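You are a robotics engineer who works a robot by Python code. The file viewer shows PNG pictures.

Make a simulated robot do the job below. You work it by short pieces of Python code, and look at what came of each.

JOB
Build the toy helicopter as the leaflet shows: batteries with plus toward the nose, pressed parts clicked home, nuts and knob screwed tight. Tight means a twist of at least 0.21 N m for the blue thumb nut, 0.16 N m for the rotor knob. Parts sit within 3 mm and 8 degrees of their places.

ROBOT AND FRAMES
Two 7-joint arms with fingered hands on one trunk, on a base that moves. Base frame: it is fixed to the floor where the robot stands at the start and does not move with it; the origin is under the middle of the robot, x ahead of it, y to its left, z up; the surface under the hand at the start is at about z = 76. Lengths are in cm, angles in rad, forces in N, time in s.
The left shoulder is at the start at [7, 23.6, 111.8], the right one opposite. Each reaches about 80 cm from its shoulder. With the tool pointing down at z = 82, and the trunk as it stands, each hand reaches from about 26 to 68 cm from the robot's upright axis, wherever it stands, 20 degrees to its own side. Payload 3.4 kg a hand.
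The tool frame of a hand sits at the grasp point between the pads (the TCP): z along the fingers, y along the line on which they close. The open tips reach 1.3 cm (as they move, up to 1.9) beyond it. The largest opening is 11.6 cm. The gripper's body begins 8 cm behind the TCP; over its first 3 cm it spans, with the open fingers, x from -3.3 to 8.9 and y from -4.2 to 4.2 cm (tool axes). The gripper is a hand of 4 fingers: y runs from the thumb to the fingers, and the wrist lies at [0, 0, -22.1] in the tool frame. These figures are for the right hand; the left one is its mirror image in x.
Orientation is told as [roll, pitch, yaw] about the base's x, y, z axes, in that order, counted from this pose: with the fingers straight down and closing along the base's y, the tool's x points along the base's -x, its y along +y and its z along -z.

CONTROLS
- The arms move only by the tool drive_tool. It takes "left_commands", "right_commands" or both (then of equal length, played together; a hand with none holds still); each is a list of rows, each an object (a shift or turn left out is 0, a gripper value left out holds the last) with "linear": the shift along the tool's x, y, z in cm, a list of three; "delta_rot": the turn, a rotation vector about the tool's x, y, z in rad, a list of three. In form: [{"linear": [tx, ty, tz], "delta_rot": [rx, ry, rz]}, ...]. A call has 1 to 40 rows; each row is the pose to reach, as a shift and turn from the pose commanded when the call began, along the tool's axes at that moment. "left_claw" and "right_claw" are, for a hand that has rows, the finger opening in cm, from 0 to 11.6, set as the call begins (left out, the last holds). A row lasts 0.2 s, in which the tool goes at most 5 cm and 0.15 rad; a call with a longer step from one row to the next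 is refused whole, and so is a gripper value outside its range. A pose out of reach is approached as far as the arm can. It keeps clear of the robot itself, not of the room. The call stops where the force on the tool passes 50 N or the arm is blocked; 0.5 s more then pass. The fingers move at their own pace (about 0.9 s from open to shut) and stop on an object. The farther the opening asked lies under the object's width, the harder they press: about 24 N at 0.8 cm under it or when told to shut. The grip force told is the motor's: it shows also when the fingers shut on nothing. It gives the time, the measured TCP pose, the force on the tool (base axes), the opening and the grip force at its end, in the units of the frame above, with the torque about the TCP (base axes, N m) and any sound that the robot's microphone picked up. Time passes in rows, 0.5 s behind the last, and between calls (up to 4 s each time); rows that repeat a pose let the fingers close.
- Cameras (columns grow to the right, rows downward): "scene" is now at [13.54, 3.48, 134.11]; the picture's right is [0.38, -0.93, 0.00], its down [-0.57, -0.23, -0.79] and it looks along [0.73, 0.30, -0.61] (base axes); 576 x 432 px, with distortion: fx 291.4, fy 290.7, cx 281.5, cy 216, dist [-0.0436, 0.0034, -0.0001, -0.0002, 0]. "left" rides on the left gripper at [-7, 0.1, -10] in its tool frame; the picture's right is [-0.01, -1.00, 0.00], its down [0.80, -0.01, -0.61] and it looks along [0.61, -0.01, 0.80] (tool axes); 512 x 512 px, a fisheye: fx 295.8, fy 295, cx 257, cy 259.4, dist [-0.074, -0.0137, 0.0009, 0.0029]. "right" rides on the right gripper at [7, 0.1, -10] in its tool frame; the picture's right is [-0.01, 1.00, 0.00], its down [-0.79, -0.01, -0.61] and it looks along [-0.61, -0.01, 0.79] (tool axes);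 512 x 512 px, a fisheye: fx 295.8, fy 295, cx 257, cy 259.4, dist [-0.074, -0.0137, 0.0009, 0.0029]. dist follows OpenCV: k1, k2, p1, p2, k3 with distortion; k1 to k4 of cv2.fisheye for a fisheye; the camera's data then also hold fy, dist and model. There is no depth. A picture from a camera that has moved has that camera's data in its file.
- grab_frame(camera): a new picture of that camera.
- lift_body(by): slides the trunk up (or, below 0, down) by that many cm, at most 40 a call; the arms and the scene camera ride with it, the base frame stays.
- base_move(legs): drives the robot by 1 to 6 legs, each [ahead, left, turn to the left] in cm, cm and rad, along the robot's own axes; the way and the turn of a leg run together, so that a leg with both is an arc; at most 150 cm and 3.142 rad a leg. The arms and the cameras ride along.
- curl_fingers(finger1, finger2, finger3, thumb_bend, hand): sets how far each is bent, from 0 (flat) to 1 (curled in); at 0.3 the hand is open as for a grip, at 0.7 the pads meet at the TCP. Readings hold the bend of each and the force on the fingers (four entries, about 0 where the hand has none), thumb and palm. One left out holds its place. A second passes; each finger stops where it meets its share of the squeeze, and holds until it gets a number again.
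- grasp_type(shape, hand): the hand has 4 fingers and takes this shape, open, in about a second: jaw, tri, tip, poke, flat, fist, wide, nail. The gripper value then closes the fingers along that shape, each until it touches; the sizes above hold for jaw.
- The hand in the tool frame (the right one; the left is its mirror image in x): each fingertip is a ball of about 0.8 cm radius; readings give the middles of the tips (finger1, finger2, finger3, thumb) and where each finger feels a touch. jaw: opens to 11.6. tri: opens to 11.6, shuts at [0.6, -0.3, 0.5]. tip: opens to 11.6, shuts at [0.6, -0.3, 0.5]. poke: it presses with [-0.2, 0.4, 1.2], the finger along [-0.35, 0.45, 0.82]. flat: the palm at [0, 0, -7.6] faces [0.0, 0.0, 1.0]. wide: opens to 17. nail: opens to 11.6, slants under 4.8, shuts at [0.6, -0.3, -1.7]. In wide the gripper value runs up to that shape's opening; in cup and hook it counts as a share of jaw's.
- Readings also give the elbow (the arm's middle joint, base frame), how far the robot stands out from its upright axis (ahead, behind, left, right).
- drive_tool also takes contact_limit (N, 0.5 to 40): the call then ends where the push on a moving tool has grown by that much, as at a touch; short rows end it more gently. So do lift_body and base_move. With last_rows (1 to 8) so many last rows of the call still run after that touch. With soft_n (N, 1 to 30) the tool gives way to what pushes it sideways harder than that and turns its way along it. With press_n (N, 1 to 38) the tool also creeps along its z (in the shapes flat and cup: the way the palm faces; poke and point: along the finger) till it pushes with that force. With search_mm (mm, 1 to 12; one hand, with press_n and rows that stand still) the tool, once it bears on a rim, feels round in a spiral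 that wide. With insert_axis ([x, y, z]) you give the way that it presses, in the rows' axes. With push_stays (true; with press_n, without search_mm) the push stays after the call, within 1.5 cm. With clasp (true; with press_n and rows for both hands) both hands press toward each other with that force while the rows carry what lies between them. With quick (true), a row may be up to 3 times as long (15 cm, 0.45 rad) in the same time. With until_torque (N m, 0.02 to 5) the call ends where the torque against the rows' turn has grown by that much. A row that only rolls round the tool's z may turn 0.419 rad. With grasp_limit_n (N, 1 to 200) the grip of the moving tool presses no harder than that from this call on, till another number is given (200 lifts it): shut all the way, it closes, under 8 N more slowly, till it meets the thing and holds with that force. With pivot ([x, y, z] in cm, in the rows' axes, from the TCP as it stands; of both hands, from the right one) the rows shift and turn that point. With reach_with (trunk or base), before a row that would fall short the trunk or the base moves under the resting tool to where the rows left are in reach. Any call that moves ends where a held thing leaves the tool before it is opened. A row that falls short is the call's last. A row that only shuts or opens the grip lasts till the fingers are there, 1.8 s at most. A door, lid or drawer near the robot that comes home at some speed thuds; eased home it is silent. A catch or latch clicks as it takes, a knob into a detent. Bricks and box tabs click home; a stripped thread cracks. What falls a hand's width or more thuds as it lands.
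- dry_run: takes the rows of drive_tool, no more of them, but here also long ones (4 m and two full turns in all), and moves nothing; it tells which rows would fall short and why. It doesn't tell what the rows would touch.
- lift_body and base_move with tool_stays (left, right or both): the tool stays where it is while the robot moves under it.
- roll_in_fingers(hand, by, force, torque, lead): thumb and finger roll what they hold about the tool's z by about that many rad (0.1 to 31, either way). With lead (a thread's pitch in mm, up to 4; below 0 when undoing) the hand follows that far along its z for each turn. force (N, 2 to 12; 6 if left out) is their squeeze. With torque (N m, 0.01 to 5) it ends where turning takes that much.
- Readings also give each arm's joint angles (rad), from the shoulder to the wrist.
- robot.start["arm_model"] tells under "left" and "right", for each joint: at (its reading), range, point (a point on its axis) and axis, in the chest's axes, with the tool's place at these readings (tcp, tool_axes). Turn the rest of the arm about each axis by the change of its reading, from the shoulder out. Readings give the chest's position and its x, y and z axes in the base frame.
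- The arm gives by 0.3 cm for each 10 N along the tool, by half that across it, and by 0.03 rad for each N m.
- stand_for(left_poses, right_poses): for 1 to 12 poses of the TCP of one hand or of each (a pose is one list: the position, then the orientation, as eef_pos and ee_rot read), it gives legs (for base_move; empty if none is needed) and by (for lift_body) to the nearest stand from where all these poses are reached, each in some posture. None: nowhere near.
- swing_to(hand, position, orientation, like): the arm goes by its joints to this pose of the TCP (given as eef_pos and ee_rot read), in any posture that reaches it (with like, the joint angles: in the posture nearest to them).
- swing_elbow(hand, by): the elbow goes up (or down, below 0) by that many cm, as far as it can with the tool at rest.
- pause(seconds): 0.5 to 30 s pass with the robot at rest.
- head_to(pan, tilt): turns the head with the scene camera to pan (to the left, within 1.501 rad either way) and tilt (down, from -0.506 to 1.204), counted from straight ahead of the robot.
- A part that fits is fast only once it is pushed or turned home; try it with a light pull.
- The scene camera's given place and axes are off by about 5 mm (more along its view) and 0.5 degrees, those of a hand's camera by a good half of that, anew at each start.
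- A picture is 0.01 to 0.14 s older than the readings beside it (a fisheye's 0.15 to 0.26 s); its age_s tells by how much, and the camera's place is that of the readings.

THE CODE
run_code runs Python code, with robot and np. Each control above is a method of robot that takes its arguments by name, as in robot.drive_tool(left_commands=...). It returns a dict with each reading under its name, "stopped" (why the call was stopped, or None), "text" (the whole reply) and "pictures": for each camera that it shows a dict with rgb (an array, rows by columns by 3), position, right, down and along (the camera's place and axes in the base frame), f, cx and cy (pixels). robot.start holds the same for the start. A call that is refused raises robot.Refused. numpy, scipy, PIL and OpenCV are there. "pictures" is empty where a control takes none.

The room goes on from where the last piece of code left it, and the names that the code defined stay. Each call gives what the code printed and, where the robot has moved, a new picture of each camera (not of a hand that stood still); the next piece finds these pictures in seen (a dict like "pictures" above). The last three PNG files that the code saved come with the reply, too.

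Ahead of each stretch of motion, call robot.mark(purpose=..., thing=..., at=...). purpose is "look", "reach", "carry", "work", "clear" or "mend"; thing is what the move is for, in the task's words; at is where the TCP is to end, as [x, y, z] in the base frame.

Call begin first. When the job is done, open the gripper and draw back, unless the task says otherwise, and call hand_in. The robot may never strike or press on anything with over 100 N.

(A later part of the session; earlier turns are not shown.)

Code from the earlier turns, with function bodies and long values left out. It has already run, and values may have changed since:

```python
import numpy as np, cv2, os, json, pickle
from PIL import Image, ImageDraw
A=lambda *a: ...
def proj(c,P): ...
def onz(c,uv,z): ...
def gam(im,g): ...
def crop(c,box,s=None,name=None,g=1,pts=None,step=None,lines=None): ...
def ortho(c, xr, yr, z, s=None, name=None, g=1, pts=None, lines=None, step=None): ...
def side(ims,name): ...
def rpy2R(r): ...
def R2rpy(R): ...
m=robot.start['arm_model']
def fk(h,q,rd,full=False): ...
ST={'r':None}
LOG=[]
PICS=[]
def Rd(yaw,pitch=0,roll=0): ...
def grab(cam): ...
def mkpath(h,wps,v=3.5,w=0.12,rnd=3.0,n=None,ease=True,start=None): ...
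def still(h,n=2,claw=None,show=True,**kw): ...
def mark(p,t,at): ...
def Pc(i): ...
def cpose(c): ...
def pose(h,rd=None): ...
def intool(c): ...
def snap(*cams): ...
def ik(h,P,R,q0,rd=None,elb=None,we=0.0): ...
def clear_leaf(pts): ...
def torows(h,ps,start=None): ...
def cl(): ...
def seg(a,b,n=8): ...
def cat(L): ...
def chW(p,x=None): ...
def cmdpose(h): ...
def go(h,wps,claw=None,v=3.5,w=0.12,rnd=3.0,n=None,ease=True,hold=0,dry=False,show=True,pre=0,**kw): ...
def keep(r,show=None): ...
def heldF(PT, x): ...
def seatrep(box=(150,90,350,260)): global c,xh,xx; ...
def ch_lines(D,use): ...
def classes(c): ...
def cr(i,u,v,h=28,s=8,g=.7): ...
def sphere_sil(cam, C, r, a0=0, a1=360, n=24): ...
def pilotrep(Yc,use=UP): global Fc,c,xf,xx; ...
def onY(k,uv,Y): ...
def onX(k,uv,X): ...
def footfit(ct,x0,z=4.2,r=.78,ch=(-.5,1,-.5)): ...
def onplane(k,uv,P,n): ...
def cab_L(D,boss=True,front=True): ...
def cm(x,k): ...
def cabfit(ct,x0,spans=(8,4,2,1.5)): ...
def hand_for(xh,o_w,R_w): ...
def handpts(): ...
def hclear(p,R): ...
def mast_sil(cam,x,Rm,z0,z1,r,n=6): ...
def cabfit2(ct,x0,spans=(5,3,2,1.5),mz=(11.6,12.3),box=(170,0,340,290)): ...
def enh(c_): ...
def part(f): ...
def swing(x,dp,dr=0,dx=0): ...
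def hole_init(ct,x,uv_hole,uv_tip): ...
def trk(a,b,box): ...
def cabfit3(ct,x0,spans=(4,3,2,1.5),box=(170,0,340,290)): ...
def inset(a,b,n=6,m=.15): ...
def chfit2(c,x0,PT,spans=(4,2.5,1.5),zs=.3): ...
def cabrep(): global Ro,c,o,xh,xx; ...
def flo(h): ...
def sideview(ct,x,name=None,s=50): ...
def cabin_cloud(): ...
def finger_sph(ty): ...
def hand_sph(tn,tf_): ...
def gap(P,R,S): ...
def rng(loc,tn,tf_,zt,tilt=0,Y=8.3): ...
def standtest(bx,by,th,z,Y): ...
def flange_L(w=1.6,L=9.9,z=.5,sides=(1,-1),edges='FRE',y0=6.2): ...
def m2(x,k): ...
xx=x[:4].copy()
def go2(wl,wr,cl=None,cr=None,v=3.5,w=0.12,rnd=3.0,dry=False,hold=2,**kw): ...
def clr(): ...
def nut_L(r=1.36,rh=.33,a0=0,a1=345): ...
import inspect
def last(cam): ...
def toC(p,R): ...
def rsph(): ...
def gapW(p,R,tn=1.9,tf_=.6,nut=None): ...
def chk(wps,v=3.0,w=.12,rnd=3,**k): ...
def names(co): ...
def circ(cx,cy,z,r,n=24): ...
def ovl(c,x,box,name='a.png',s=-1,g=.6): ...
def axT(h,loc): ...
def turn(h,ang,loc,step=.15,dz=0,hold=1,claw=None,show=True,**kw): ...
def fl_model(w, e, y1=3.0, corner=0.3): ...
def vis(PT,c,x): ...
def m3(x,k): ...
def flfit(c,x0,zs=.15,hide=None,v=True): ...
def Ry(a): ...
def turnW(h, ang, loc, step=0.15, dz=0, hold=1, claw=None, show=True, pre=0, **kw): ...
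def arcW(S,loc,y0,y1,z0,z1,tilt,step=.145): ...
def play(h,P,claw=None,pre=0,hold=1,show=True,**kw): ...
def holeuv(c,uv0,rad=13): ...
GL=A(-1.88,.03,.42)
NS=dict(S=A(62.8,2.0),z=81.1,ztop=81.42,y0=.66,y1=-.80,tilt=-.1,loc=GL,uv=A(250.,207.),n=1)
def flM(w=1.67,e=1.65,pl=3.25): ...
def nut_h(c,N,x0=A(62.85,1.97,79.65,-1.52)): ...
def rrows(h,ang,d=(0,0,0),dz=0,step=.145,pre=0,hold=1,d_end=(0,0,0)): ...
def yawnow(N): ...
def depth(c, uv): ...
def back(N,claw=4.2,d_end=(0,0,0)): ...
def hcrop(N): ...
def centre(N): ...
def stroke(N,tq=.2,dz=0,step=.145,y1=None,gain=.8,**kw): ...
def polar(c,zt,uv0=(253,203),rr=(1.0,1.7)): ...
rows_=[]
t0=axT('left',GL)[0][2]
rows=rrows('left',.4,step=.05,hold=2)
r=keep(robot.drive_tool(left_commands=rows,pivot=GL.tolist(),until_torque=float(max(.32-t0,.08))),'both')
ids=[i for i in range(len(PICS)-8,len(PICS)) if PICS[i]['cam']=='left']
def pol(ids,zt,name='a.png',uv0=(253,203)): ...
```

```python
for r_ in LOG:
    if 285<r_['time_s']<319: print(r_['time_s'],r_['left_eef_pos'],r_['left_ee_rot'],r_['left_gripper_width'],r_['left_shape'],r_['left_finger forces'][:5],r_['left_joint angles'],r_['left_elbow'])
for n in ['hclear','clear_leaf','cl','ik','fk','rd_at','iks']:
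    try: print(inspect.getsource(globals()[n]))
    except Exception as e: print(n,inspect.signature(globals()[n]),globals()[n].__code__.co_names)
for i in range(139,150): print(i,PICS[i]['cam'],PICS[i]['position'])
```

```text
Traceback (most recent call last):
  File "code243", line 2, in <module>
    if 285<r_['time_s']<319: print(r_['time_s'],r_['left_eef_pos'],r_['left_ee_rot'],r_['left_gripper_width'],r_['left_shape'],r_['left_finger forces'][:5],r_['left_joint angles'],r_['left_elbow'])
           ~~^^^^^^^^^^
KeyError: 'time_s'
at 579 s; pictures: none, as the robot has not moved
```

```python
print(type(LOG[0]),list(LOG[-1].keys())[:12])
k0=[i for i,r_ in enumerate(LOG) if r_.get('left_eef_pos')==[82.98,3.33,83.36]][0]
for r_ in LOG[k0-14:k0+1]: print(r_['left_eef_pos'],r_['left_ee_rot'],r_['left_gripper_width'],r_['left_shape'],r_['left_finger forces'][:5],r_['left_joint angles'],r_['left_elbow'])
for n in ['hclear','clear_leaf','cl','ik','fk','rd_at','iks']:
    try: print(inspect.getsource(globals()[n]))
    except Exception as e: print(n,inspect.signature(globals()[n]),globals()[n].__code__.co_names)
for i in range(139,150): print(i,PICS[i]['cam'],PICS[i]['position'])
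```

```text
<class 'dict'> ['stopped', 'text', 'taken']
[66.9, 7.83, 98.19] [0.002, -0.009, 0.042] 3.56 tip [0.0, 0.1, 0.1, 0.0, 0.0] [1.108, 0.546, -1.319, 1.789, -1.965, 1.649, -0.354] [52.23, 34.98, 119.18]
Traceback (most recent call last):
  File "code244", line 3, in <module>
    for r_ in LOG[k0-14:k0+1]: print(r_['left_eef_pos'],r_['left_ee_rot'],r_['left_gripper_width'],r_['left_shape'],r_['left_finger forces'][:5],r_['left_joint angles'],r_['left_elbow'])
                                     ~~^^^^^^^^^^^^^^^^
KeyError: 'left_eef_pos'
at 579 s; pictures: none, as the robot has not moved
```

```python
def pchk(W,v=4,w=.13,rnd=5,h='left',every=1,**k):
    P=mkpath(h,W,v,w,rnd,start=cmdpose(h)); q=A(ST['r'][h+'_joint angles']); out=[]
    for p_,R_ in P[::every]:
        s=ik(h,p_,R_,q); q=s[0]; out.append((float(hclear(p_,R_)),round(float(clear_leaf(fk(h,q,ST['r'],True)[2])),1),float(gapW(p_,R_,**k)[0])))
    print('leaflet hand/arm, cabin:',out); print('q end',np.round(q,2))
    return go(h,W,v=v,w=w,rnd=rnd,dry=True)
p,R=pose('left'); RA=Rd(.08); FAR=A(1.9,0,.42)
nutA=A(31.6,44.2,77.6); TA=A(*(nutA-RA@FAR)[:2],84.0)
W=[(p+A(0,0,3),R),(p+A(-.5,6,9),Rd(-.35)),(A(61,24,92),Rd(-.1)),(A(58,43,92),Rd(0)),(A(42,46,90),RA),(TA,RA)]
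pchk(W,tn=2.9,tf_=2.9);
```

```text
leaflet hand/arm, cabin: [(6.7, 11.4, 1.7), (7.5, 12.9, 3.3), (8.1, 14.7, 6.0), (8.4, 16.1, 7.6), (8.8, 16.8, 9.4), (9.3, 17.2, 11.8), (9.6, 17.4, 14.9), (9.6, 17.4, 18.2), (9.4, 17.2, 21.6), (9.1, 17.2, 25.1), (9.2, 17.7, 28.7), (8.8, 18.2, 31.8), (8.0, 17.6, 34.3), (6.8, 16.5, 36.5), (6.6, 16.0, 38.8), (7.1, 16.2, 40.9), (7.2, 16.3, 42.6), (7.0, 16.7, 43.9), (6.7, 17.3, 44.9), (6.7, 17.7, 45.3)]
q end [ 1.11  2.3  -2.45  2.07 -2.07  0.36 -1.39]
dry 20 every row is in reach
at 579 s; pictures: scene
```

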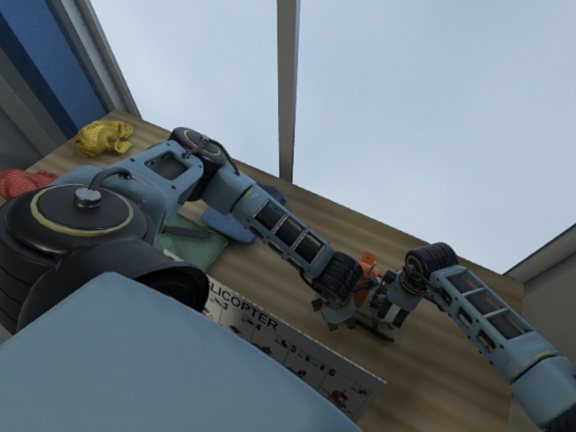

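```python
mark('reach','second blue thumb nut in the tray',TA)
r=go('left',W,claw=4.0,v=4,w=.13,rnd=5,pre=2,hold=2,grasp_limit_n=12); print(cl())
snap('left'); c=last('left')
ortho(c,(26,44),(36,58),77.6,name='a.png',g=.7,step=2)
```

```text
t 584.8 | base [25.82, -3.38, -0.15] chest z 129.48 
  left [33.29, 44.4, 83.85] [0.006, -0.002, 0.08] F [-0.1, -0.6, -0.3] T [0.0, 0.04, -0.01] w 3.92 gf 0.0 ff [0.0, 0.0, 0.1, 0.0, 0.1, 0.0] tip
    tips [[-1.94, 2.8, 0.54], [1.9, 2.77, 0.5], [1.93, -2.85, 0.51], [-1.97, -2.7, 0.54]] q [1.079, 2.281, -2.454, 2.073, -2.133, 0.332, -1.309] elb [24.57, 43.31, 135.37]
  > left_mean force: [-0.44, -0.08, -0.29]
  > right_touch: [[1.66, 4.04, 0.61], [-1.9, 5.09, 0.52], [-1.84, -5.31, 0.39], [1.64, -4.45, 0.44]]
17.9
pic left 234 pose [33.581 44.504 83.964] [ 0.008 -0.003  0.078]
at 585 s; pictures: scene, left, a.png
```

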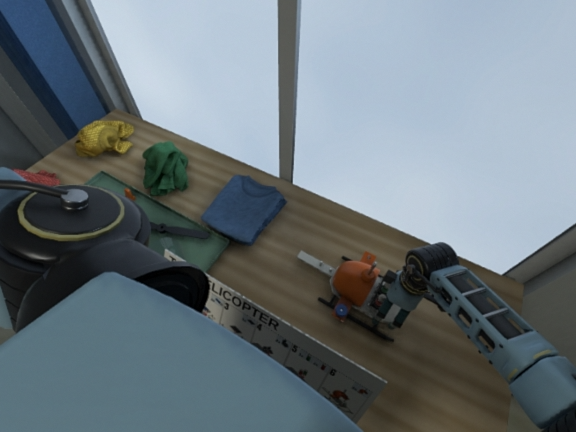

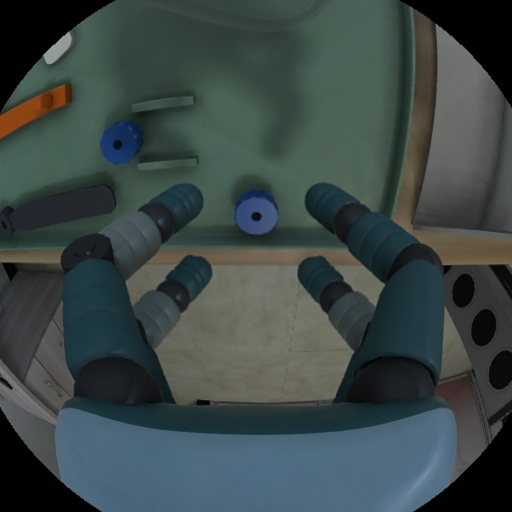

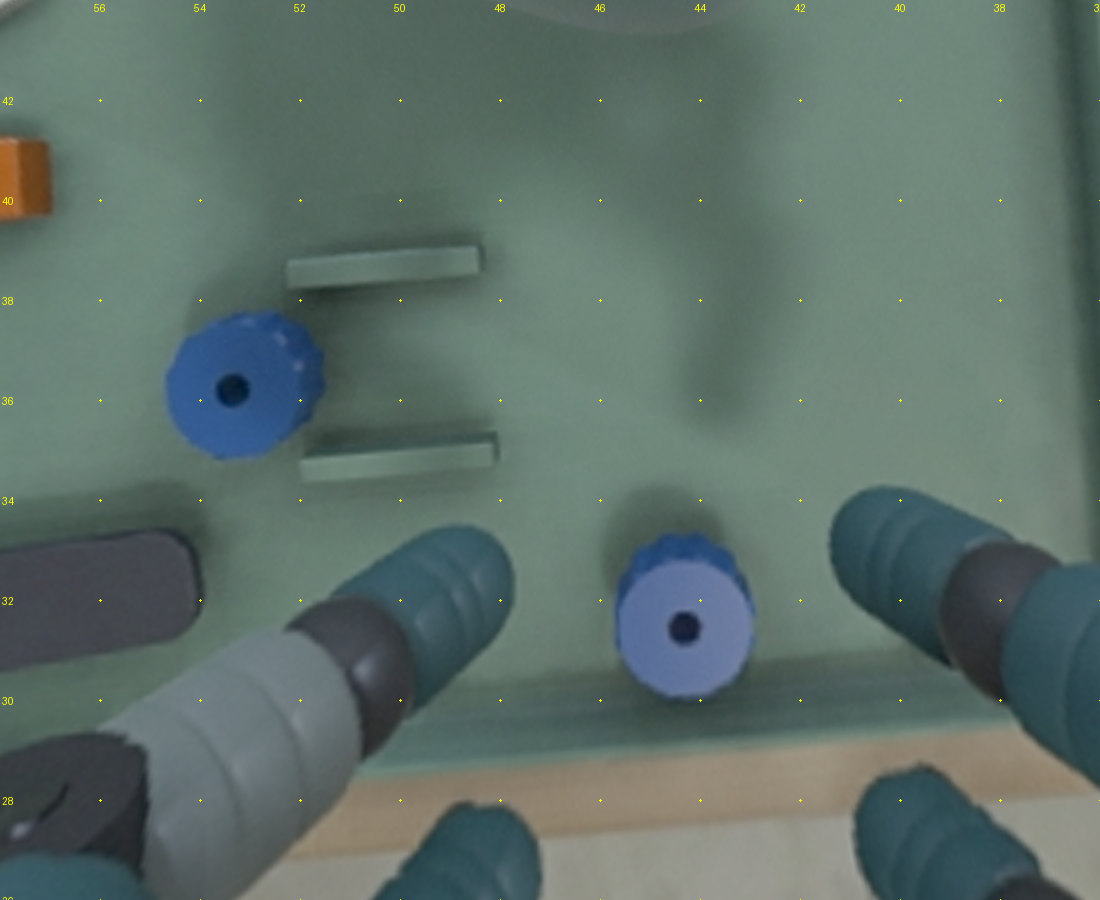

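```python
RA=Rd(-.1); nutA=A(31.45,44.32,77.6); TA=A(*(nutA-RA@FAR)[:2],79.1)
mark('reach','second blue thumb nut in the tray',A(*TA[:2],77.85))
r=go('left',[(TA+A(0,0,1.5),RA),(TA,RA)],claw=3.5,v=1.3,rnd=1,hold=2)
snap('left'); c=last('left'); p,R=cpose(c)
uv,n_=holeuv(c,proj(c,nutA),rad=11); q=onz(c,uv,77.6); print(uv,n_,q,R.T@(q-p))
crop(c,(180,190,330,320),name='a.png',g=.7)
```

```text
t 586.5 | base [25.82, -3.38, -0.15] chest z 129.34 
  left [33.2, 44.05, 79.8] [-0.008, -0.001, -0.094] F [-0.3, 0.3, -0.4] T [0.02, 0.02, -0.05] w 3.37 gf 0.0 ff [0.0, 0.0, 0.0, 0.0, 0.0, 0.0] tip
    tips [[-1.91, 2.46, 0.47], [1.9, 2.47, 0.45], [1.96, -2.52, 0.57], [-1.75, -2.57, 0.47]] q [0.991, 1.97, -2.555, 1.951, -2.883, 0.164, -0.531] elb [31.48, 45.83, 132.26]
  > left hand out of reach, approached as far as the arm can: row 6 (row 6: joint 3, 5 at its end (1 is at the shoulder); short by 0.5 cm and 0.0 rad)
  > right_touch: [[1.73, 4.09, 0.49], [-1.95, 5.08, 0.43], [-1.9, -5.19, 0.5], [1.66, -4.38, 0.53]]
pic left 235 pose [33.495 43.976 79.803] [-0.008 -0.002 -0.097]
[252.378 252.543] 127 [31.532 44.247 77.6  ] [1.983 0.098 2.199]
at 586 s; pictures: scene, left, a.png
```

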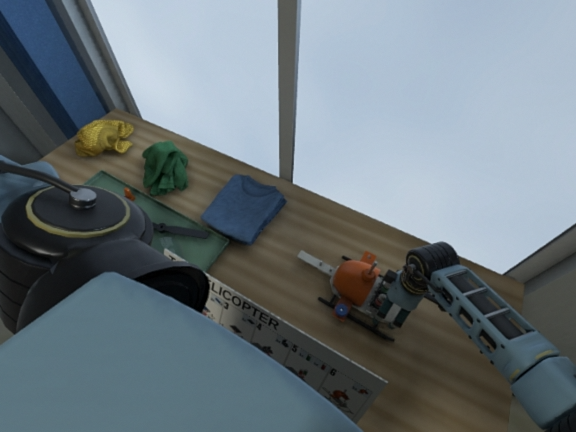

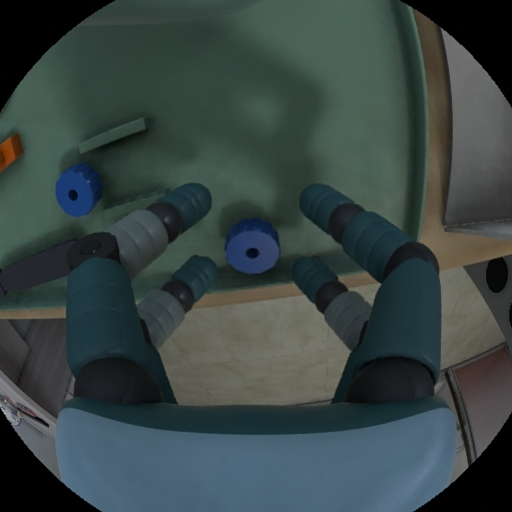

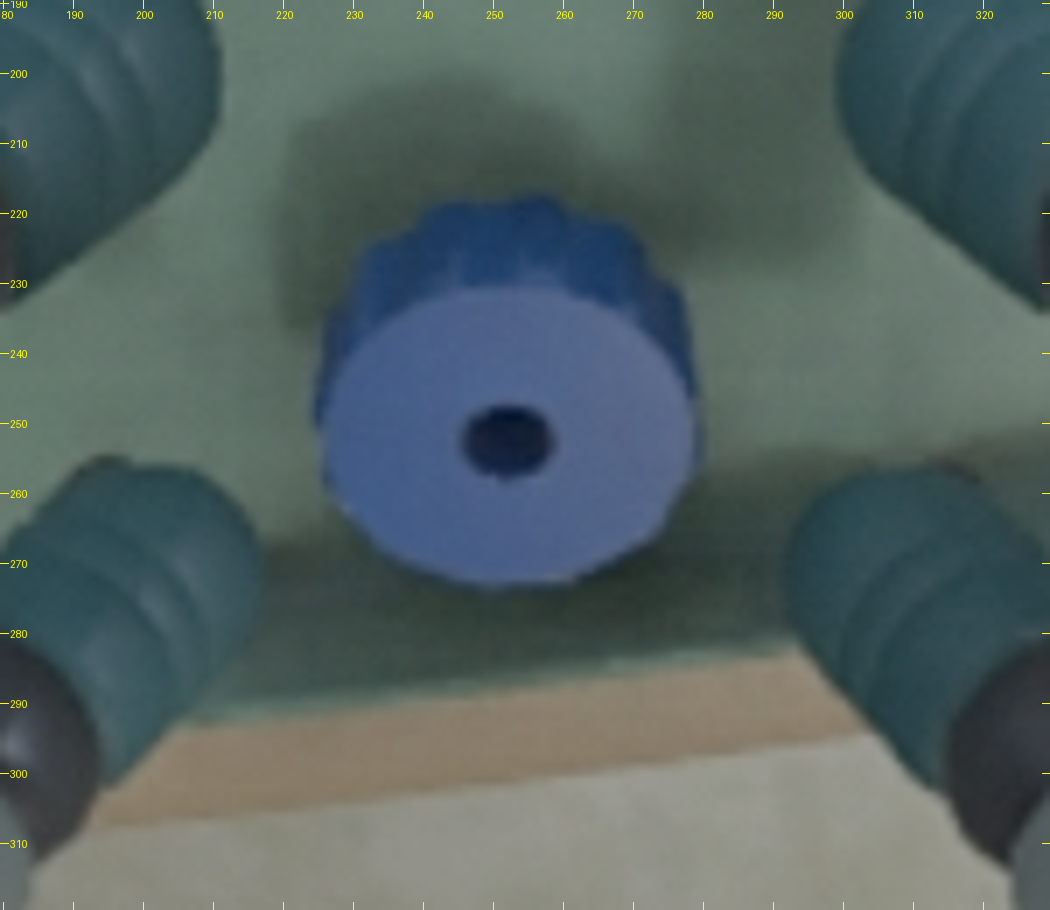

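```python
print('clr',clr(),'cl',cl()); print(m['left']['range'])
p,R=pose('left')
for dz in (-1,-2):
    r=go('left',[(p+A(0,0,dz),RA)],v=.5,dry=True); print(r['text'][:400])
```

```text
clr 15.7 cl 17.8
[[-1.15192, 2.96706], [-0.40143, 2.56563], [-2.56563, 2.56563], [0.03491, 2.51327], [-2.86234, 2.86234], [-2.00713, 2.00713], [-3.00197, 3.00197]]
dry 4 left hand would fall short: row 2, 3, 4 (row 2: joint 3, 5 at its end (1 is at the shoulder); short by 0.5 cm and 0.0 rad; another posture of the arm reaches the last pose; with reach_with the robot looks for a place from which the rows are in reach)
left hand would fall short: row 2, 3, 4 (row 2: joint 3, 5 at its end (1 is at the shoulder); short by 0.5 cm and 0.0 rad; another posture of the arm reaches the last pose; with reach_with the robot looks for a place from which the rows are in reach)
left fingertips at the last pose, as now bent (base frame): [[35.4, 46.4, 78.1], [31.6, 46.8, 78.1], [31.1, 41.8, 78.1], [34.7, 41.3, 78.1]]
dry 6 left hand would fall short: row 2, 3, 4, 5, 6 (row 2: joint 3, 5 at its end (1 is at the shoulder); short by 0.6 cm and 0.0 rad; another posture of the arm reaches the last pose; with reach_with the robot looks for a place from which the rows are in reach)
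left hand would fall short: row 2, 3, 4, 5, 6 (row 2: joint 3, 5 at its end (1 is at the shoulder); short by 0.6 cm and 0.0 rad; another posture of the arm reaches the last pose; with reach_with the robot looks for a place from which the rows are in reach)
left fingertips at the last pose, as now bent (base frame): [[35.4, 46.4, 77.1], [31.6, 46.8, 77.1], [31.1, 41.8, 77.1], [34.7, 41.3, 77.1]]
at 586 s; pictures: scene
```

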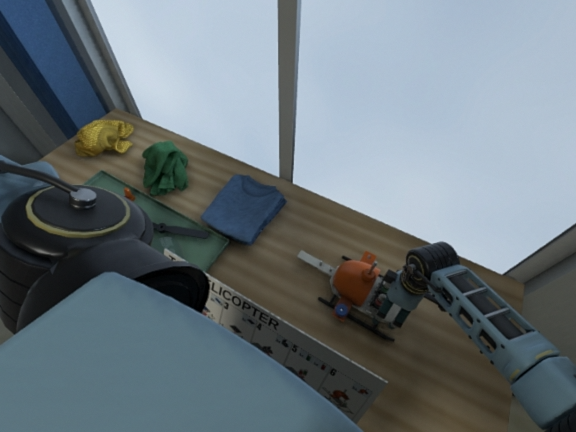

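```python
r=keep(robot.lift_body(by=-1.9,tool_stays='right',contact_limit=4),'both')
snap('left'); c=last('left'); p,R=cpose(c)
uv,n_=holeuv(c,proj(c,nutA),rad=11); q=onz(c,uv,77.6); print(uv,n_,q,R.T@(q-p))
crop(c,(180,190,330,320),name='a.png',g=.7)
```

```text
t 588.4 | base [25.82, -3.38, -0.15] chest z 127.77 
  left [33.29, 43.99, 77.77] [-0.008, -0.001, -0.092] F [0.3, -0.2, 0.2] T [0.01, 0.02, 0.0] w 3.37 gf 0.1 ff [0.0, 0.0, 0.0, 0.1, 0.0, 0.0] tip
  right [71.58, -7.39, 79.87] [0.003, -0.002, 1.61] F [0.7, -1.9, 0.1] T [-0.03, 0.04, -0.12] w 8.99 gf 11.9 ff [10.3, 9.6, 9.5, 0.0, 11.2, 0.1] jaw
  > right_touch: [[1.67, 4.1, 0.59], [-1.93, 5.1, 0.55], [-1.84, -5.29, 0.52], [1.71, -4.45, 0.52]]
pic left 236 pose [33.419 43.996 77.893] [-0.008 -0.    -0.095]
[252.842 279.281] 146 [31.301 44.254 77.6  ] [2.133 0.059 0.293]
at 588 s; pictures: scene, left, a.png
```

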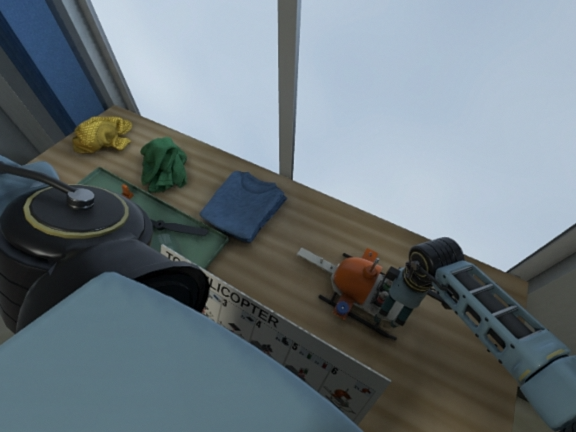

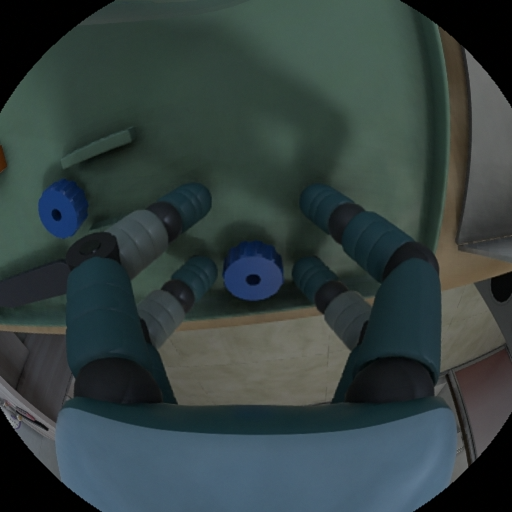

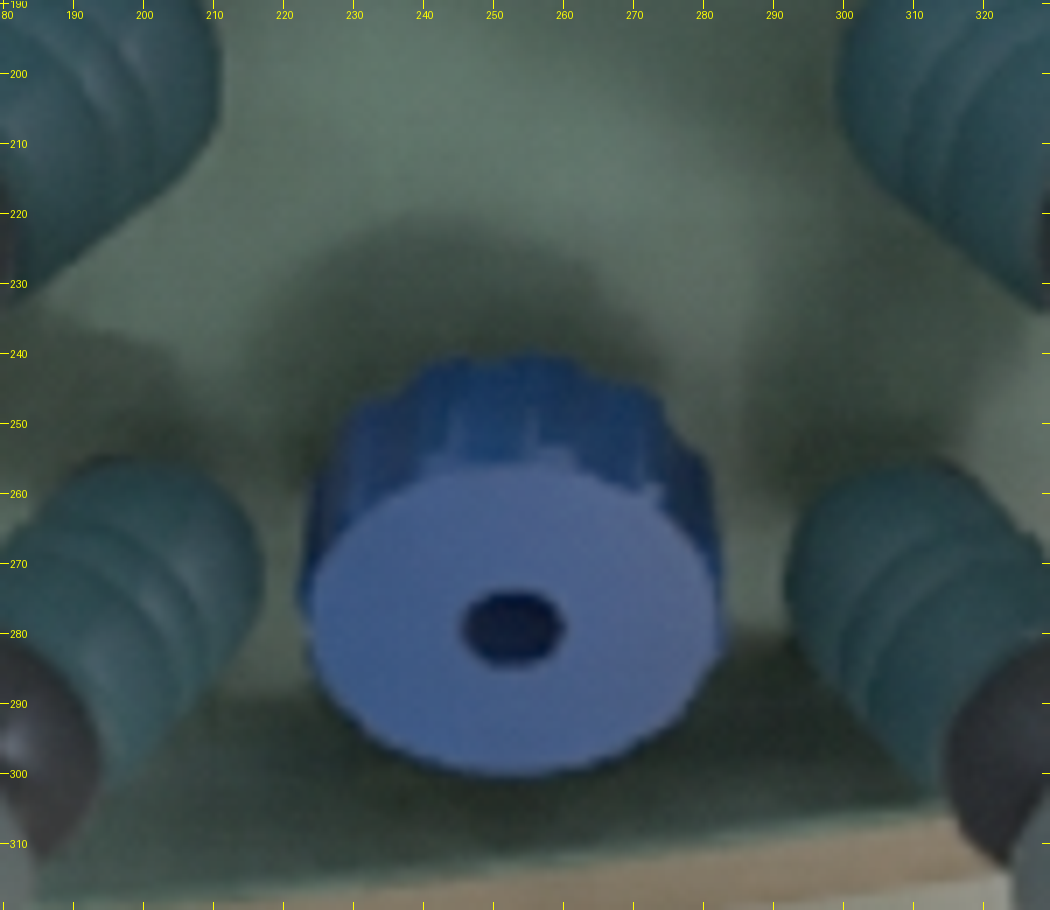

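```python
rows=[dict(linear=[.16,.04,0])]*7
r=keep(robot.drive_tool(left_commands=rows,left_claw=0,grasp_limit_n=12),'left')
snap('left'); c=last('left'); p,R=cpose(c)
uv,n_=holeuv(c,proj(c,nutA),rad=11); q=onz(c,uv,77.6); print(uv,n_,q,R.T@(q-p))
crop(c,(180,190,330,320),name='a.png',g=.7)
```

```text
t 590.5 | base [25.82, -3.38, -0.15] chest z 127.76 
  left [33.12, 44.18, 77.73] [-0.008, 0.001, -0.093] F [0.6, 0.7, -0.3] T [0.01, 0.0, 0.0] w 0.49 gf 12.0 ff [0.1, 10.4, 10.4, 0.1, 0.1, 0.0] tip
    tips [[-1.89, 0.68, 0.47], [1.93, 1.77, 0.41], [1.93, -1.82, 0.36], [-1.85, -0.4, 0.45]] q [1.014, 1.962, -2.58, 1.937, -2.88, 0.161, -0.532] elb [31.61, 45.96, 130.54]
  > left_mean force: [0.04, 0.12, 0.31]
  > left_touch: [-, [1.92, 1.2, 0.41], [1.92, -1.39, 0.41], -]
  > right_touch: [[1.68, 4.12, 0.66], [-1.93, 5.12, 0.58], [-1.91, -5.26, 0.51], [1.74, -4.43, 0.47]]
pic left 237 pose [33.198 44.044 77.87 ] [-0.008  0.001 -0.094]
[256.303 278.587] 155 [31.127 44.134 77.6  ] [ 2.07  -0.102  0.273]
at 591 s; pictures: scene, left, a.png
```

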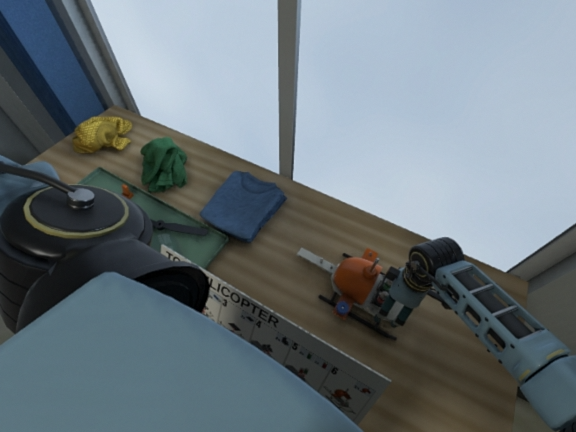

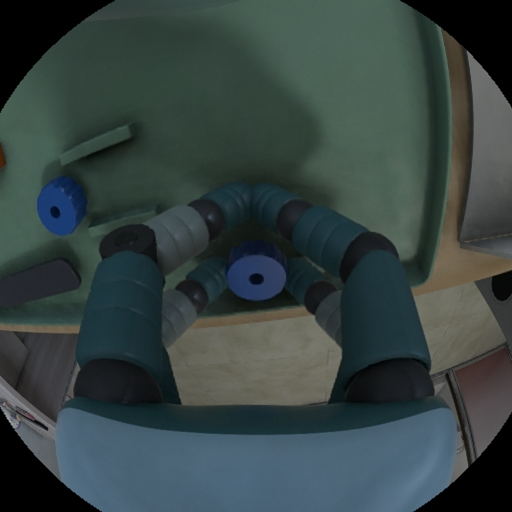

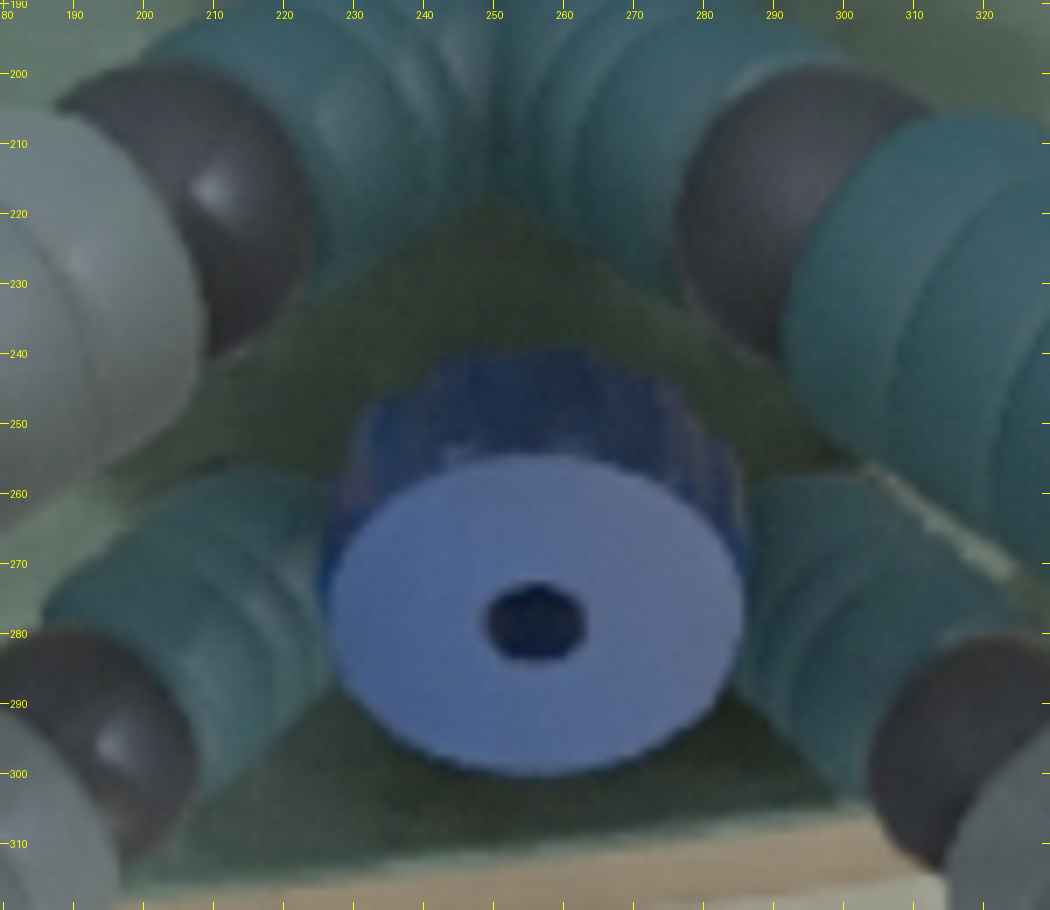

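```python
GF=A(1.92,-.08,.42); stP=A(79.6,2.88,81.38)
for a in range(-70,71,10):
    R_=Rd(.05+np.radians(a)); print(a,[tuple(float(v) for v in gapW(stP+A(0,0,h)-R_@GF,R_,tn=t1,tf_=t2)) for h,t1,t2 in((.4,.6,1.9),(-.15,.6,1.9),(-.15,2.9,2.9))])
p,R=pose('left'); RP=Rd(.85); TP=stP+A(0,0,2.6+1.25-.3)-RP@GF
W=[(p+A(0,0,4),R),(p+A(3,1,10),Rd(0)),(A(44,46,90),Rd(.1)),(A(60,42,91),Rd(.3)),(A(76,20,90),Rd(.65)),(TP+A(0,2,3),RP),(TP,RP)]
pchk(W,nut=A(1.9,0,.1)); print(TP)
go('left',W+arcW(stP,GF,.85,-.65,81.3,81.3,0),v=8,w=.3,rnd=0,dry=True);
```

```text
-70 [(-0.4, 1.8), (-0.6, 1.6), (-1.0, 0.8)]
-60 [(-0.1, 2.0), (-0.4, 1.8), (-0.8, 0.7)]
-50 [(0.2, 2.5), (-0.0, 2.3), (-0.4, 1.0)]
-40 [(0.7, 2.8), (0.4, 2.7), (0.1, 1.7)]
-30 [(1.2, 2.6), (1.0, 2.5), (0.8, 2.0)]
-20 [(1.8, 2.6), (1.7, 2.5), (1.5, 2.0)]
-10 [(2.4, 2.8), (2.3, 2.7), (2.1, 2.2)]
0 [(2.8, 3.2), (2.8, 3.0), (2.8, 2.6)]
10 [(2.7, 3.7), (2.7, 3.5), (2.7, 3.2)]
20 [(2.2, 4.3), (2.2, 4.1), (2.1, 3.9)]
30 [(1.7, 4.9), (1.6, 4.8), (1.5, 4.7)]
40 [(1.1, 5.5), (1.0, 5.5), (0.8, 5.4)]
50 [(0.5, 6.1), (0.4, 6.1), (0.1, 6.2)]
60 [(0.1, 6.6), (-0.2, 6.7), (-0.6, 6.8)]
70 [(-0.3, 6.7), (-0.6, 6.7), (-1.0, 6.7)]
leaflet hand/arm, cabin: [(5.9, 17.6, 44.2), (6.3, 17.2, 44.7), (6.7, 17.0, 44.6), (7.3, 16.6, 43.3), (7.1, 16.1, 41.5), (6.6, 15.8, 39.3), (6.9, 15.9, 36.9), (8.4, 16.9, 34.7), (10.9, 18.3, 32.6), (12.3, 19.5, 30.0), (13.5, 19.9, 27.0), (15.2, 20.4, 23.8), (16.9, 21.2, 20.5), (18.8, 22.2, 17.5), (20.7, 23.3, 14.7), (22.5, 24.2, 11.6), (23.8, 24.7, 8.7), (24.9, 24.8, 6.1), (25.9, 24.7, 4.2), (26.8, 26.8, 3.2), (27.4, 26.8, 2.7), (27.6, 26.8, 2.4)]
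q end [-1.15  2.57  0.51  1.78 -1.35  0.5   0.36]
dry 22 left hand would fall short: row 11, 12, 13, 14, 15, 16, 17, 18, 19, 20, 21, 22 (row 11: joint 2, 5 at its end (1 is at the shoulder); short by 2.9 cm and 0.035 rad; another posture of the arm reaches the last pose; with reach_with the robot looks for a place from which the rows are in reach)
[80.807  4.375 85.35 ]
dry 17 left hand would fall short: row 6, 7, 8, 9, 10, 11, 12, 13, 14, 15, 16, 17 (row 6: joint 2, 5 at its end (1 is at the shoulder); short by 4.8 cm and 0.07 rad; another posture of the arm reaches the last pose; with reach_with the robot looks for a place from which the rows are in reach)
at 591 s; pictures: scene
```

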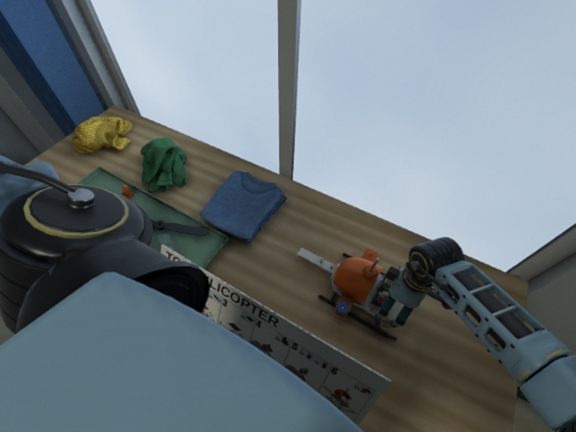

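```python
def dq(W,**k):
    P=mkpath('left',W,k.get('v',4),.13,k.get('rnd',5),start=cmdpose('left')); r=robot.dry_run(left_commands=torows('left',P,cmdpose('left'))); return r
tail=[(A(76,20,90),Rd(.65)),(TP+A(0,2,3),RP),(TP,RP)]
C={'retrace':[(A(33.3,44.4,82.5),Rd(.08)),(A(42,46,88),Rd(.08)),(A(58,43,90),Rd(0))],
'low':[(A(33.3,44.4,82.5),Rd(.08)),(A(40,47,86.5),Rd(.08)),(A(58,44,87),Rd(.2))],
'out':[(A(33.5,45,83),Rd(.08)),(A(38,52,87),Rd(.1)),(A(58,48,88),Rd(.2))],
'lean':[(A(33.3,44.4,83),Rd(.08)),(A(42,47,88),rpy2R([-.2,0,.1])),(A(58,43,90),rpy2R([-.2,0,.2]))],
'lean2':[(A(33.3,44.4,83),Rd(.08)),(A(42,47,88),rpy2R([.2,0,.1])),(A(58,43,90),rpy2R([.2,0,.2]))],
'lean3':[(A(33.3,44.4,83),Rd(.08)),(A(42,47,88),rpy2R([0,.2,.1])),(A(58,43,90),rpy2R([0,.2,.2]))],
'lean4':[(A(33.3,44.4,83),Rd(.08)),(A(42,47,88),rpy2R([0,-.2,.1])),(A(58,43,90),rpy2R([0,-.2,.2]))]}
for k,w_ in C.items():
    r=dq(w_+tail); print(k,r['text'].split('\n')[0][:200])
print(r.keys()); print(r['text'])
```

```text
retrace left hand would fall short: row 11, 12, 13, 14, 15, 16, 17, 18, 19, 20, 21, 22 (row 11: joint 2, 5 at its end (1 is at the shoulder); short by 2.6 cm and 0.052 rad; another posture of the arm reaches 
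low left hand would fall short: row 12, 13, 14, 15, 16, 17, 18, 19, 20, 21, 22 (row 12: joint 2, 5 at its end (1 is at the shoulder); short by 4.1 cm and 0.052 rad; another posture of the arm reaches the 
out left hand would fall short: row 13, 14, 15, 16, 17, 18, 19, 20, 21, 22, 23, 24 (row 13: joint 2, 5 at its end (1 is at the shoulder); short by 2.0 cm and 0.035 rad; another posture of the arm reaches 
lean left hand would fall short: row 13, 14, 15, 16, 17, 18, 19, 20, 21, 22 (row 13: joint 2, 5 at its end (1 is at the shoulder); short by 3.8 cm and 0.07 rad; another posture of the arm reaches the last 
lean2 every row is in reach
lean3 left hand would fall short: row 9, 10, 11, 12, 13, 14, 15, 16, 17, 18, 19, 20, 21, 22 (row 9: joint 2, 5 at its end (1 is at the shoulder); short by 1.3 cm and 0.017 rad; another posture of the arm re
lean4 every row is in reach
dict_keys(['stopped', 'text', 'every row is in reach', 'left fingertips at the last pose, as now bent (base frame)', 'pictures'])
every row is in reach
left fingertips at the last pose, as now bent (base frame): [[81.3, 6.2, 84.7], [78.1, 4.0, 84.7], [80.8, 1.6, 84.7], [82.1, 5.4, 84.7]]
at 591 s; pictures: scene
```

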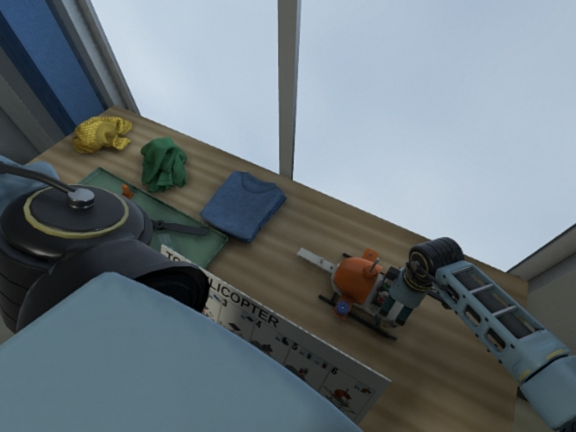

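```python
RP=Rd(.8); TP=stP+A(0,0,3.55)-RP@GF
tail=[(A(76,20,90),Rd(.6)),(TP+A(0,2,3),RP),(TP,RP)]
C['mix']=[(A(33.3,44.4,83),Rd(.08)),(A(42,48,88),rpy2R([.1,-.15,.1])),(A(60,45,90),rpy2R([.1,-.15,.25]))]
for k in ('lean4','mix'):
    print(k); pchk(C[k]+tail,nut=A(1.9,0,.1))
W=C['mix']+tail
P=mkpath('left',W,4,.13,5,start=cmdpose('left'))+arcW(stP,GF,.8,.8,81.3,81.3,0,step=1)+[(A(*(stP-RP@GF)[:2],81.6),RP)]+arcW(stP,GF,.8,-.62,81.2,81.2,0)
print(len(P),robot.dry_run(left_commands=torows('left',P,cmdpose('left')))['text'])
```

```text
lean4
leaflet hand/arm, cabin: [(6.1, 17.6, 44.7), (6.8, 17.5, 45.2), (7.6, 17.5, 44.4), (7.9, 17.3, 43.3), (7.6, 16.3, 41.6), (6.9, 14.9, 39.3), (7.0, 14.0, 36.8), (7.5, 14.1, 34.6), (8.6, 14.6, 32.0), (9.4, 15.4, 29.0), (11.0, 17.0, 25.8), (13.4, 18.5, 22.8), (16.0, 17.7, 19.6), (18.4, 15.7, 16.7), (20.7, 13.6, 14.2), (22.6, 11.7, 11.3), (24.1, 10.5, 8.5), (25.1, 10.6, 6.0), (26.0, 11.2, 4.2), (27.0, 11.7, 3.2), (27.5, 11.8, 2.7), (27.7, 11.6, 2.4)]
q end [ 0.76  0.33 -0.86  1.18 -2.4   1.57 -0.05]
dry 22 every row is in reach
mix
leaflet hand/arm, cabin: [(6.1, 17.6, 44.6), (6.8, 17.2, 45.2), (7.8, 16.8, 44.6), (8.4, 16.3, 43.7), (8.3, 15.3, 42.3), (7.8, 14.3, 40.3), (8.0, 13.9, 38.1), (8.7, 14.6, 36.2), (10.2, 15.9, 34.3), (11.2, 17.1, 31.9), (12.2, 17.9, 29.0), (13.8, 18.6, 25.9), (15.7, 18.8, 22.6), (17.7, 18.4, 19.5), (19.5, 17.6, 16.7), (21.3, 16.6, 14.2), (22.9, 15.3, 11.1), (24.2, 14.2, 8.4), (25.1, 13.9, 5.8), (26.1, 14.2, 4.1), (27.0, 14.3, 3.2), (27.5, 14.1, 2.6), (27.7, 13.9, 2.4)]
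q end [ 0.87  0.4  -1.07  1.18 -2.22  1.48  0.03]
dry 23 every row is in reach
34 every row is in reach
left fingertips at the last pose, as now bent (base frame): [[82.9, 1.2, 81.0], [80.4, 4.3, 81.0], [78.3, 1.3, 81.0], [82.2, 0.4, 81.0]]
at 591 s; pictures: scene
```

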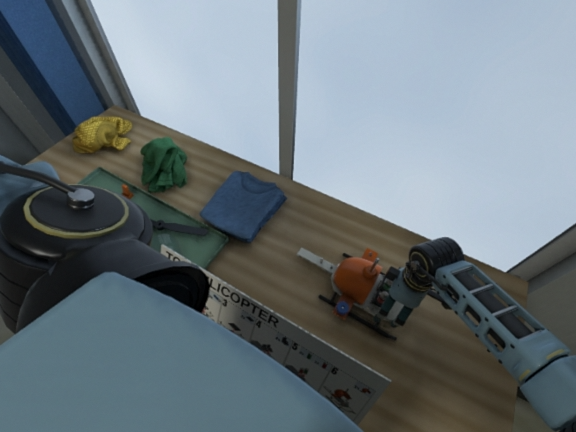

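```python
mark('carry','blue thumb nut to the port stud',TP)
r=go('left',W,v=4,w=.13,rnd=5,hold=3); print(cl())
grab('left'); c=last('left'); p,R=cpose(c); print(p)
crop(c,(190,180,320,320),name='a.png',g=.7,pts=[stP,stP-A(0,0,1.3)])
```

```text
t 595.8 | base [25.82, -3.38, -0.15] chest z 127.4 
  left [80.59, 4.0, 84.97] [0.0, 0.0, 0.798] F [-0.1, 1.0, 0.3] T [-0.01, 0.0, 0.03] w 0.51 gf 12.3 ff [0.0, 10.4, 10.4, 0.0, 0.0, 0.1] tip
    tips [[-1.89, 0.68, 0.47], [1.93, 1.77, 0.41], [1.93, -1.82, 0.36], [-1.85, -0.4, 0.45]] q [0.909, 0.436, -1.161, 1.229, -2.159, 1.454, 0.08] elb [58.53, 25.06, 112.46]
  > left_mean force: [0.35, -0.14, -0.61]
  > left_touch: [-, [1.94, 1.24, 0.41], [1.89, -1.4, 0.42], -]
  > right_touch: [[1.69, 4.13, 0.68], [-1.97, 5.12, 0.46], [-1.92, -5.37, 0.49], [1.76, -4.39, 0.5]]
14.5
[80.699  4.057 85.033]
at 596 s; pictures: scene, left, a.png
```

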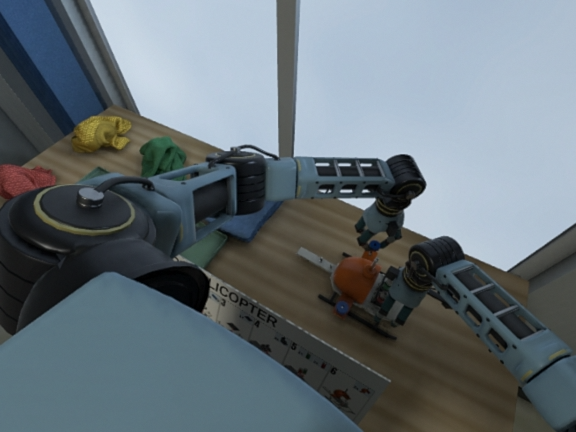

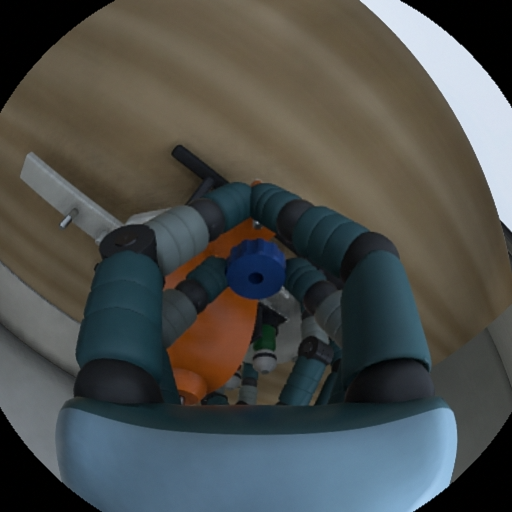

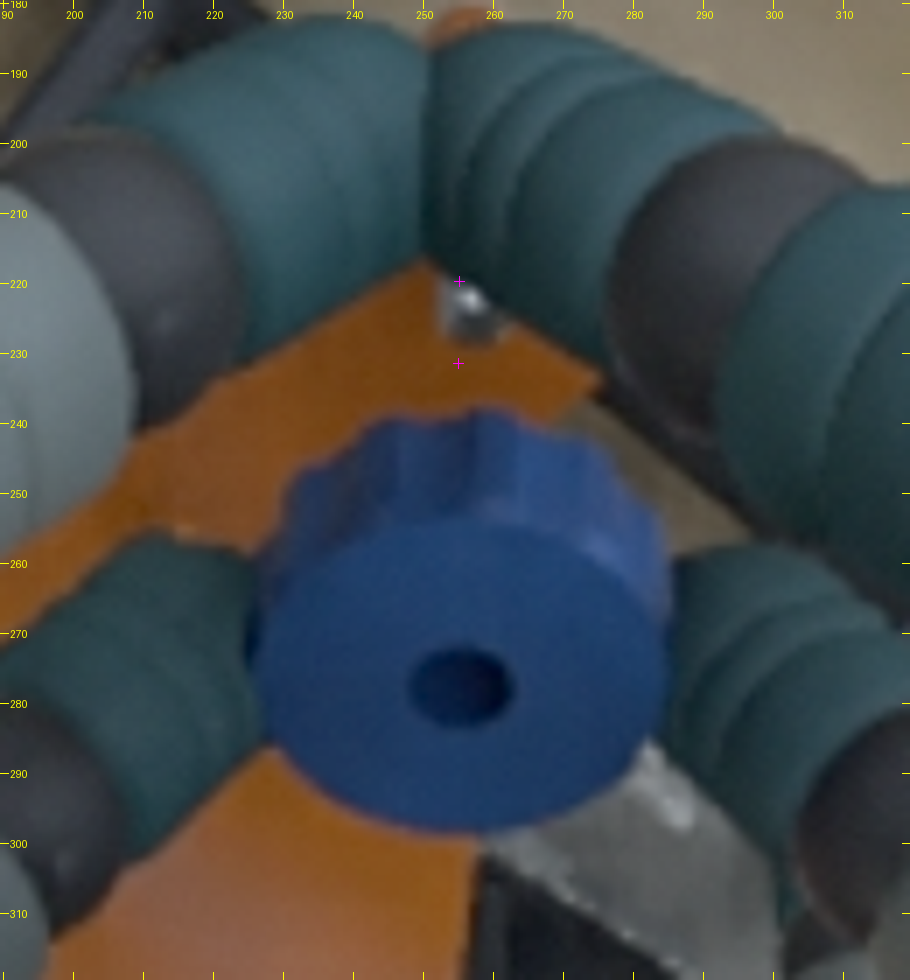

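```python
c=last('left'); p,R=cpose(c); ct=intool(c)
uvn,_=holeuv(c,(256,278),rad=11); xf_=onz(ct,uvn,.10); print('nut top',uvn,xf_)
for z in (81.1,81.3,81.5): q=onz(c,(256.7,225.3),z); print(z,q,R.T@(q-p))
ims=[]
for k in range(4): grab('scene'); ims.append(last('scene')['rgb'].astype(np.float32))
cs_=dict(last('scene')); cs_['rgb']=np.mean(ims,0).astype(np.uint8)
nt=p+R@xf_
a=crop(cs_,(355,232,395,272),s=20,g=.7,pts=[nt,nt-A(0,0,1.25),stP,stP-A(0,0,1.3)],step=5)
b=crop(c,(244,212,270,238),s=30,g=.7,step=2)
side([a,b],'a.png')
```

```text
nut top [256.049 277.84 ] [ 1.871 -0.09   0.1  ]
81.1 [79.824  2.981 81.1  ] [ 1.387 -0.125  3.931]
81.3 [79.907  3.069 81.3  ] [ 1.266 -0.124  3.732]
81.5 [79.991  3.156 81.5  ] [ 1.144 -0.123  3.532]
at 596 s; pictures: a.png
```

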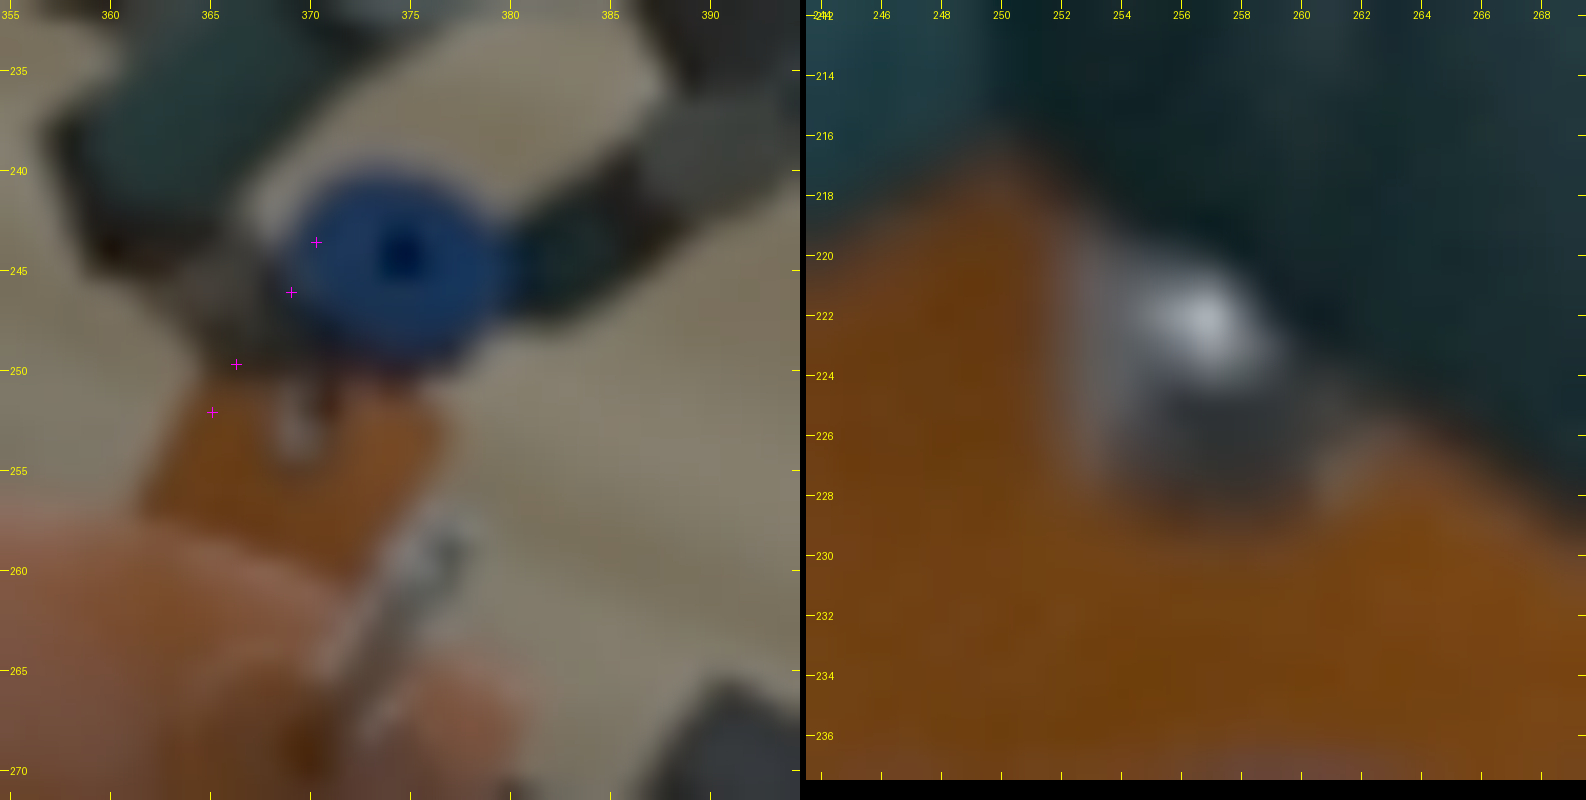

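```python
off=A(374.6,244.3)-proj(cs_,nt)
for z in (80.7,80.9,81.1,81.3,81.5):
    q=onz(c,(257.2,226.3),z); print(z,q,(R.T@(q-p)).round(2),'foot in scene',(proj(cs_,q-A(0,0,1.3))+off).round(1), 'top',(proj(cs_,q)+off).round(1))
# chassis fit from visible tail parts
def tailM(): return cat([seg((-8,1.16,0),(-15.8,1.16,0),10),seg((-8,-1.16,0),(-15.8,-1.16,0),10),seg((-16.3,-.8,0),(-16.3,.8,0),4)])
print(onz(c,(62.5,226),81.88),onz(c,(73,213),79.58),chW(A(-10,0,0),xx))
crop(c,(10,130,140,260),name='a.png',g=.7)
```

```text
80.7 [79.631  2.738 80.7  ] [ 1.7  -0.16  4.33] foot in scene [369.4 254.2] top [370.5 251.8]
80.9 [79.715  2.826 80.9  ] [ 1.57 -0.16  4.13] foot in scene [369.4 253.4] top [370.6 251.1]
81.1 [79.799  2.915 81.1  ] [ 1.45 -0.15  3.93] foot in scene [369.4 252.7] top [370.6 250.3]
81.3 [79.883  3.003 81.3  ] [ 1.33 -0.15  3.73] foot in scene [369.4 251.9] top [370.6 249.5]
81.5 [79.967  3.092 81.5  ] [ 1.21 -0.15  3.53] foot in scene [369.4 251.1] top [370.6 248.7]
[71.579 12.175 81.88 ] [70.904 12.376 79.58 ] [70.992 12.451 79.579]
at 596 s; pictures: a.png
```

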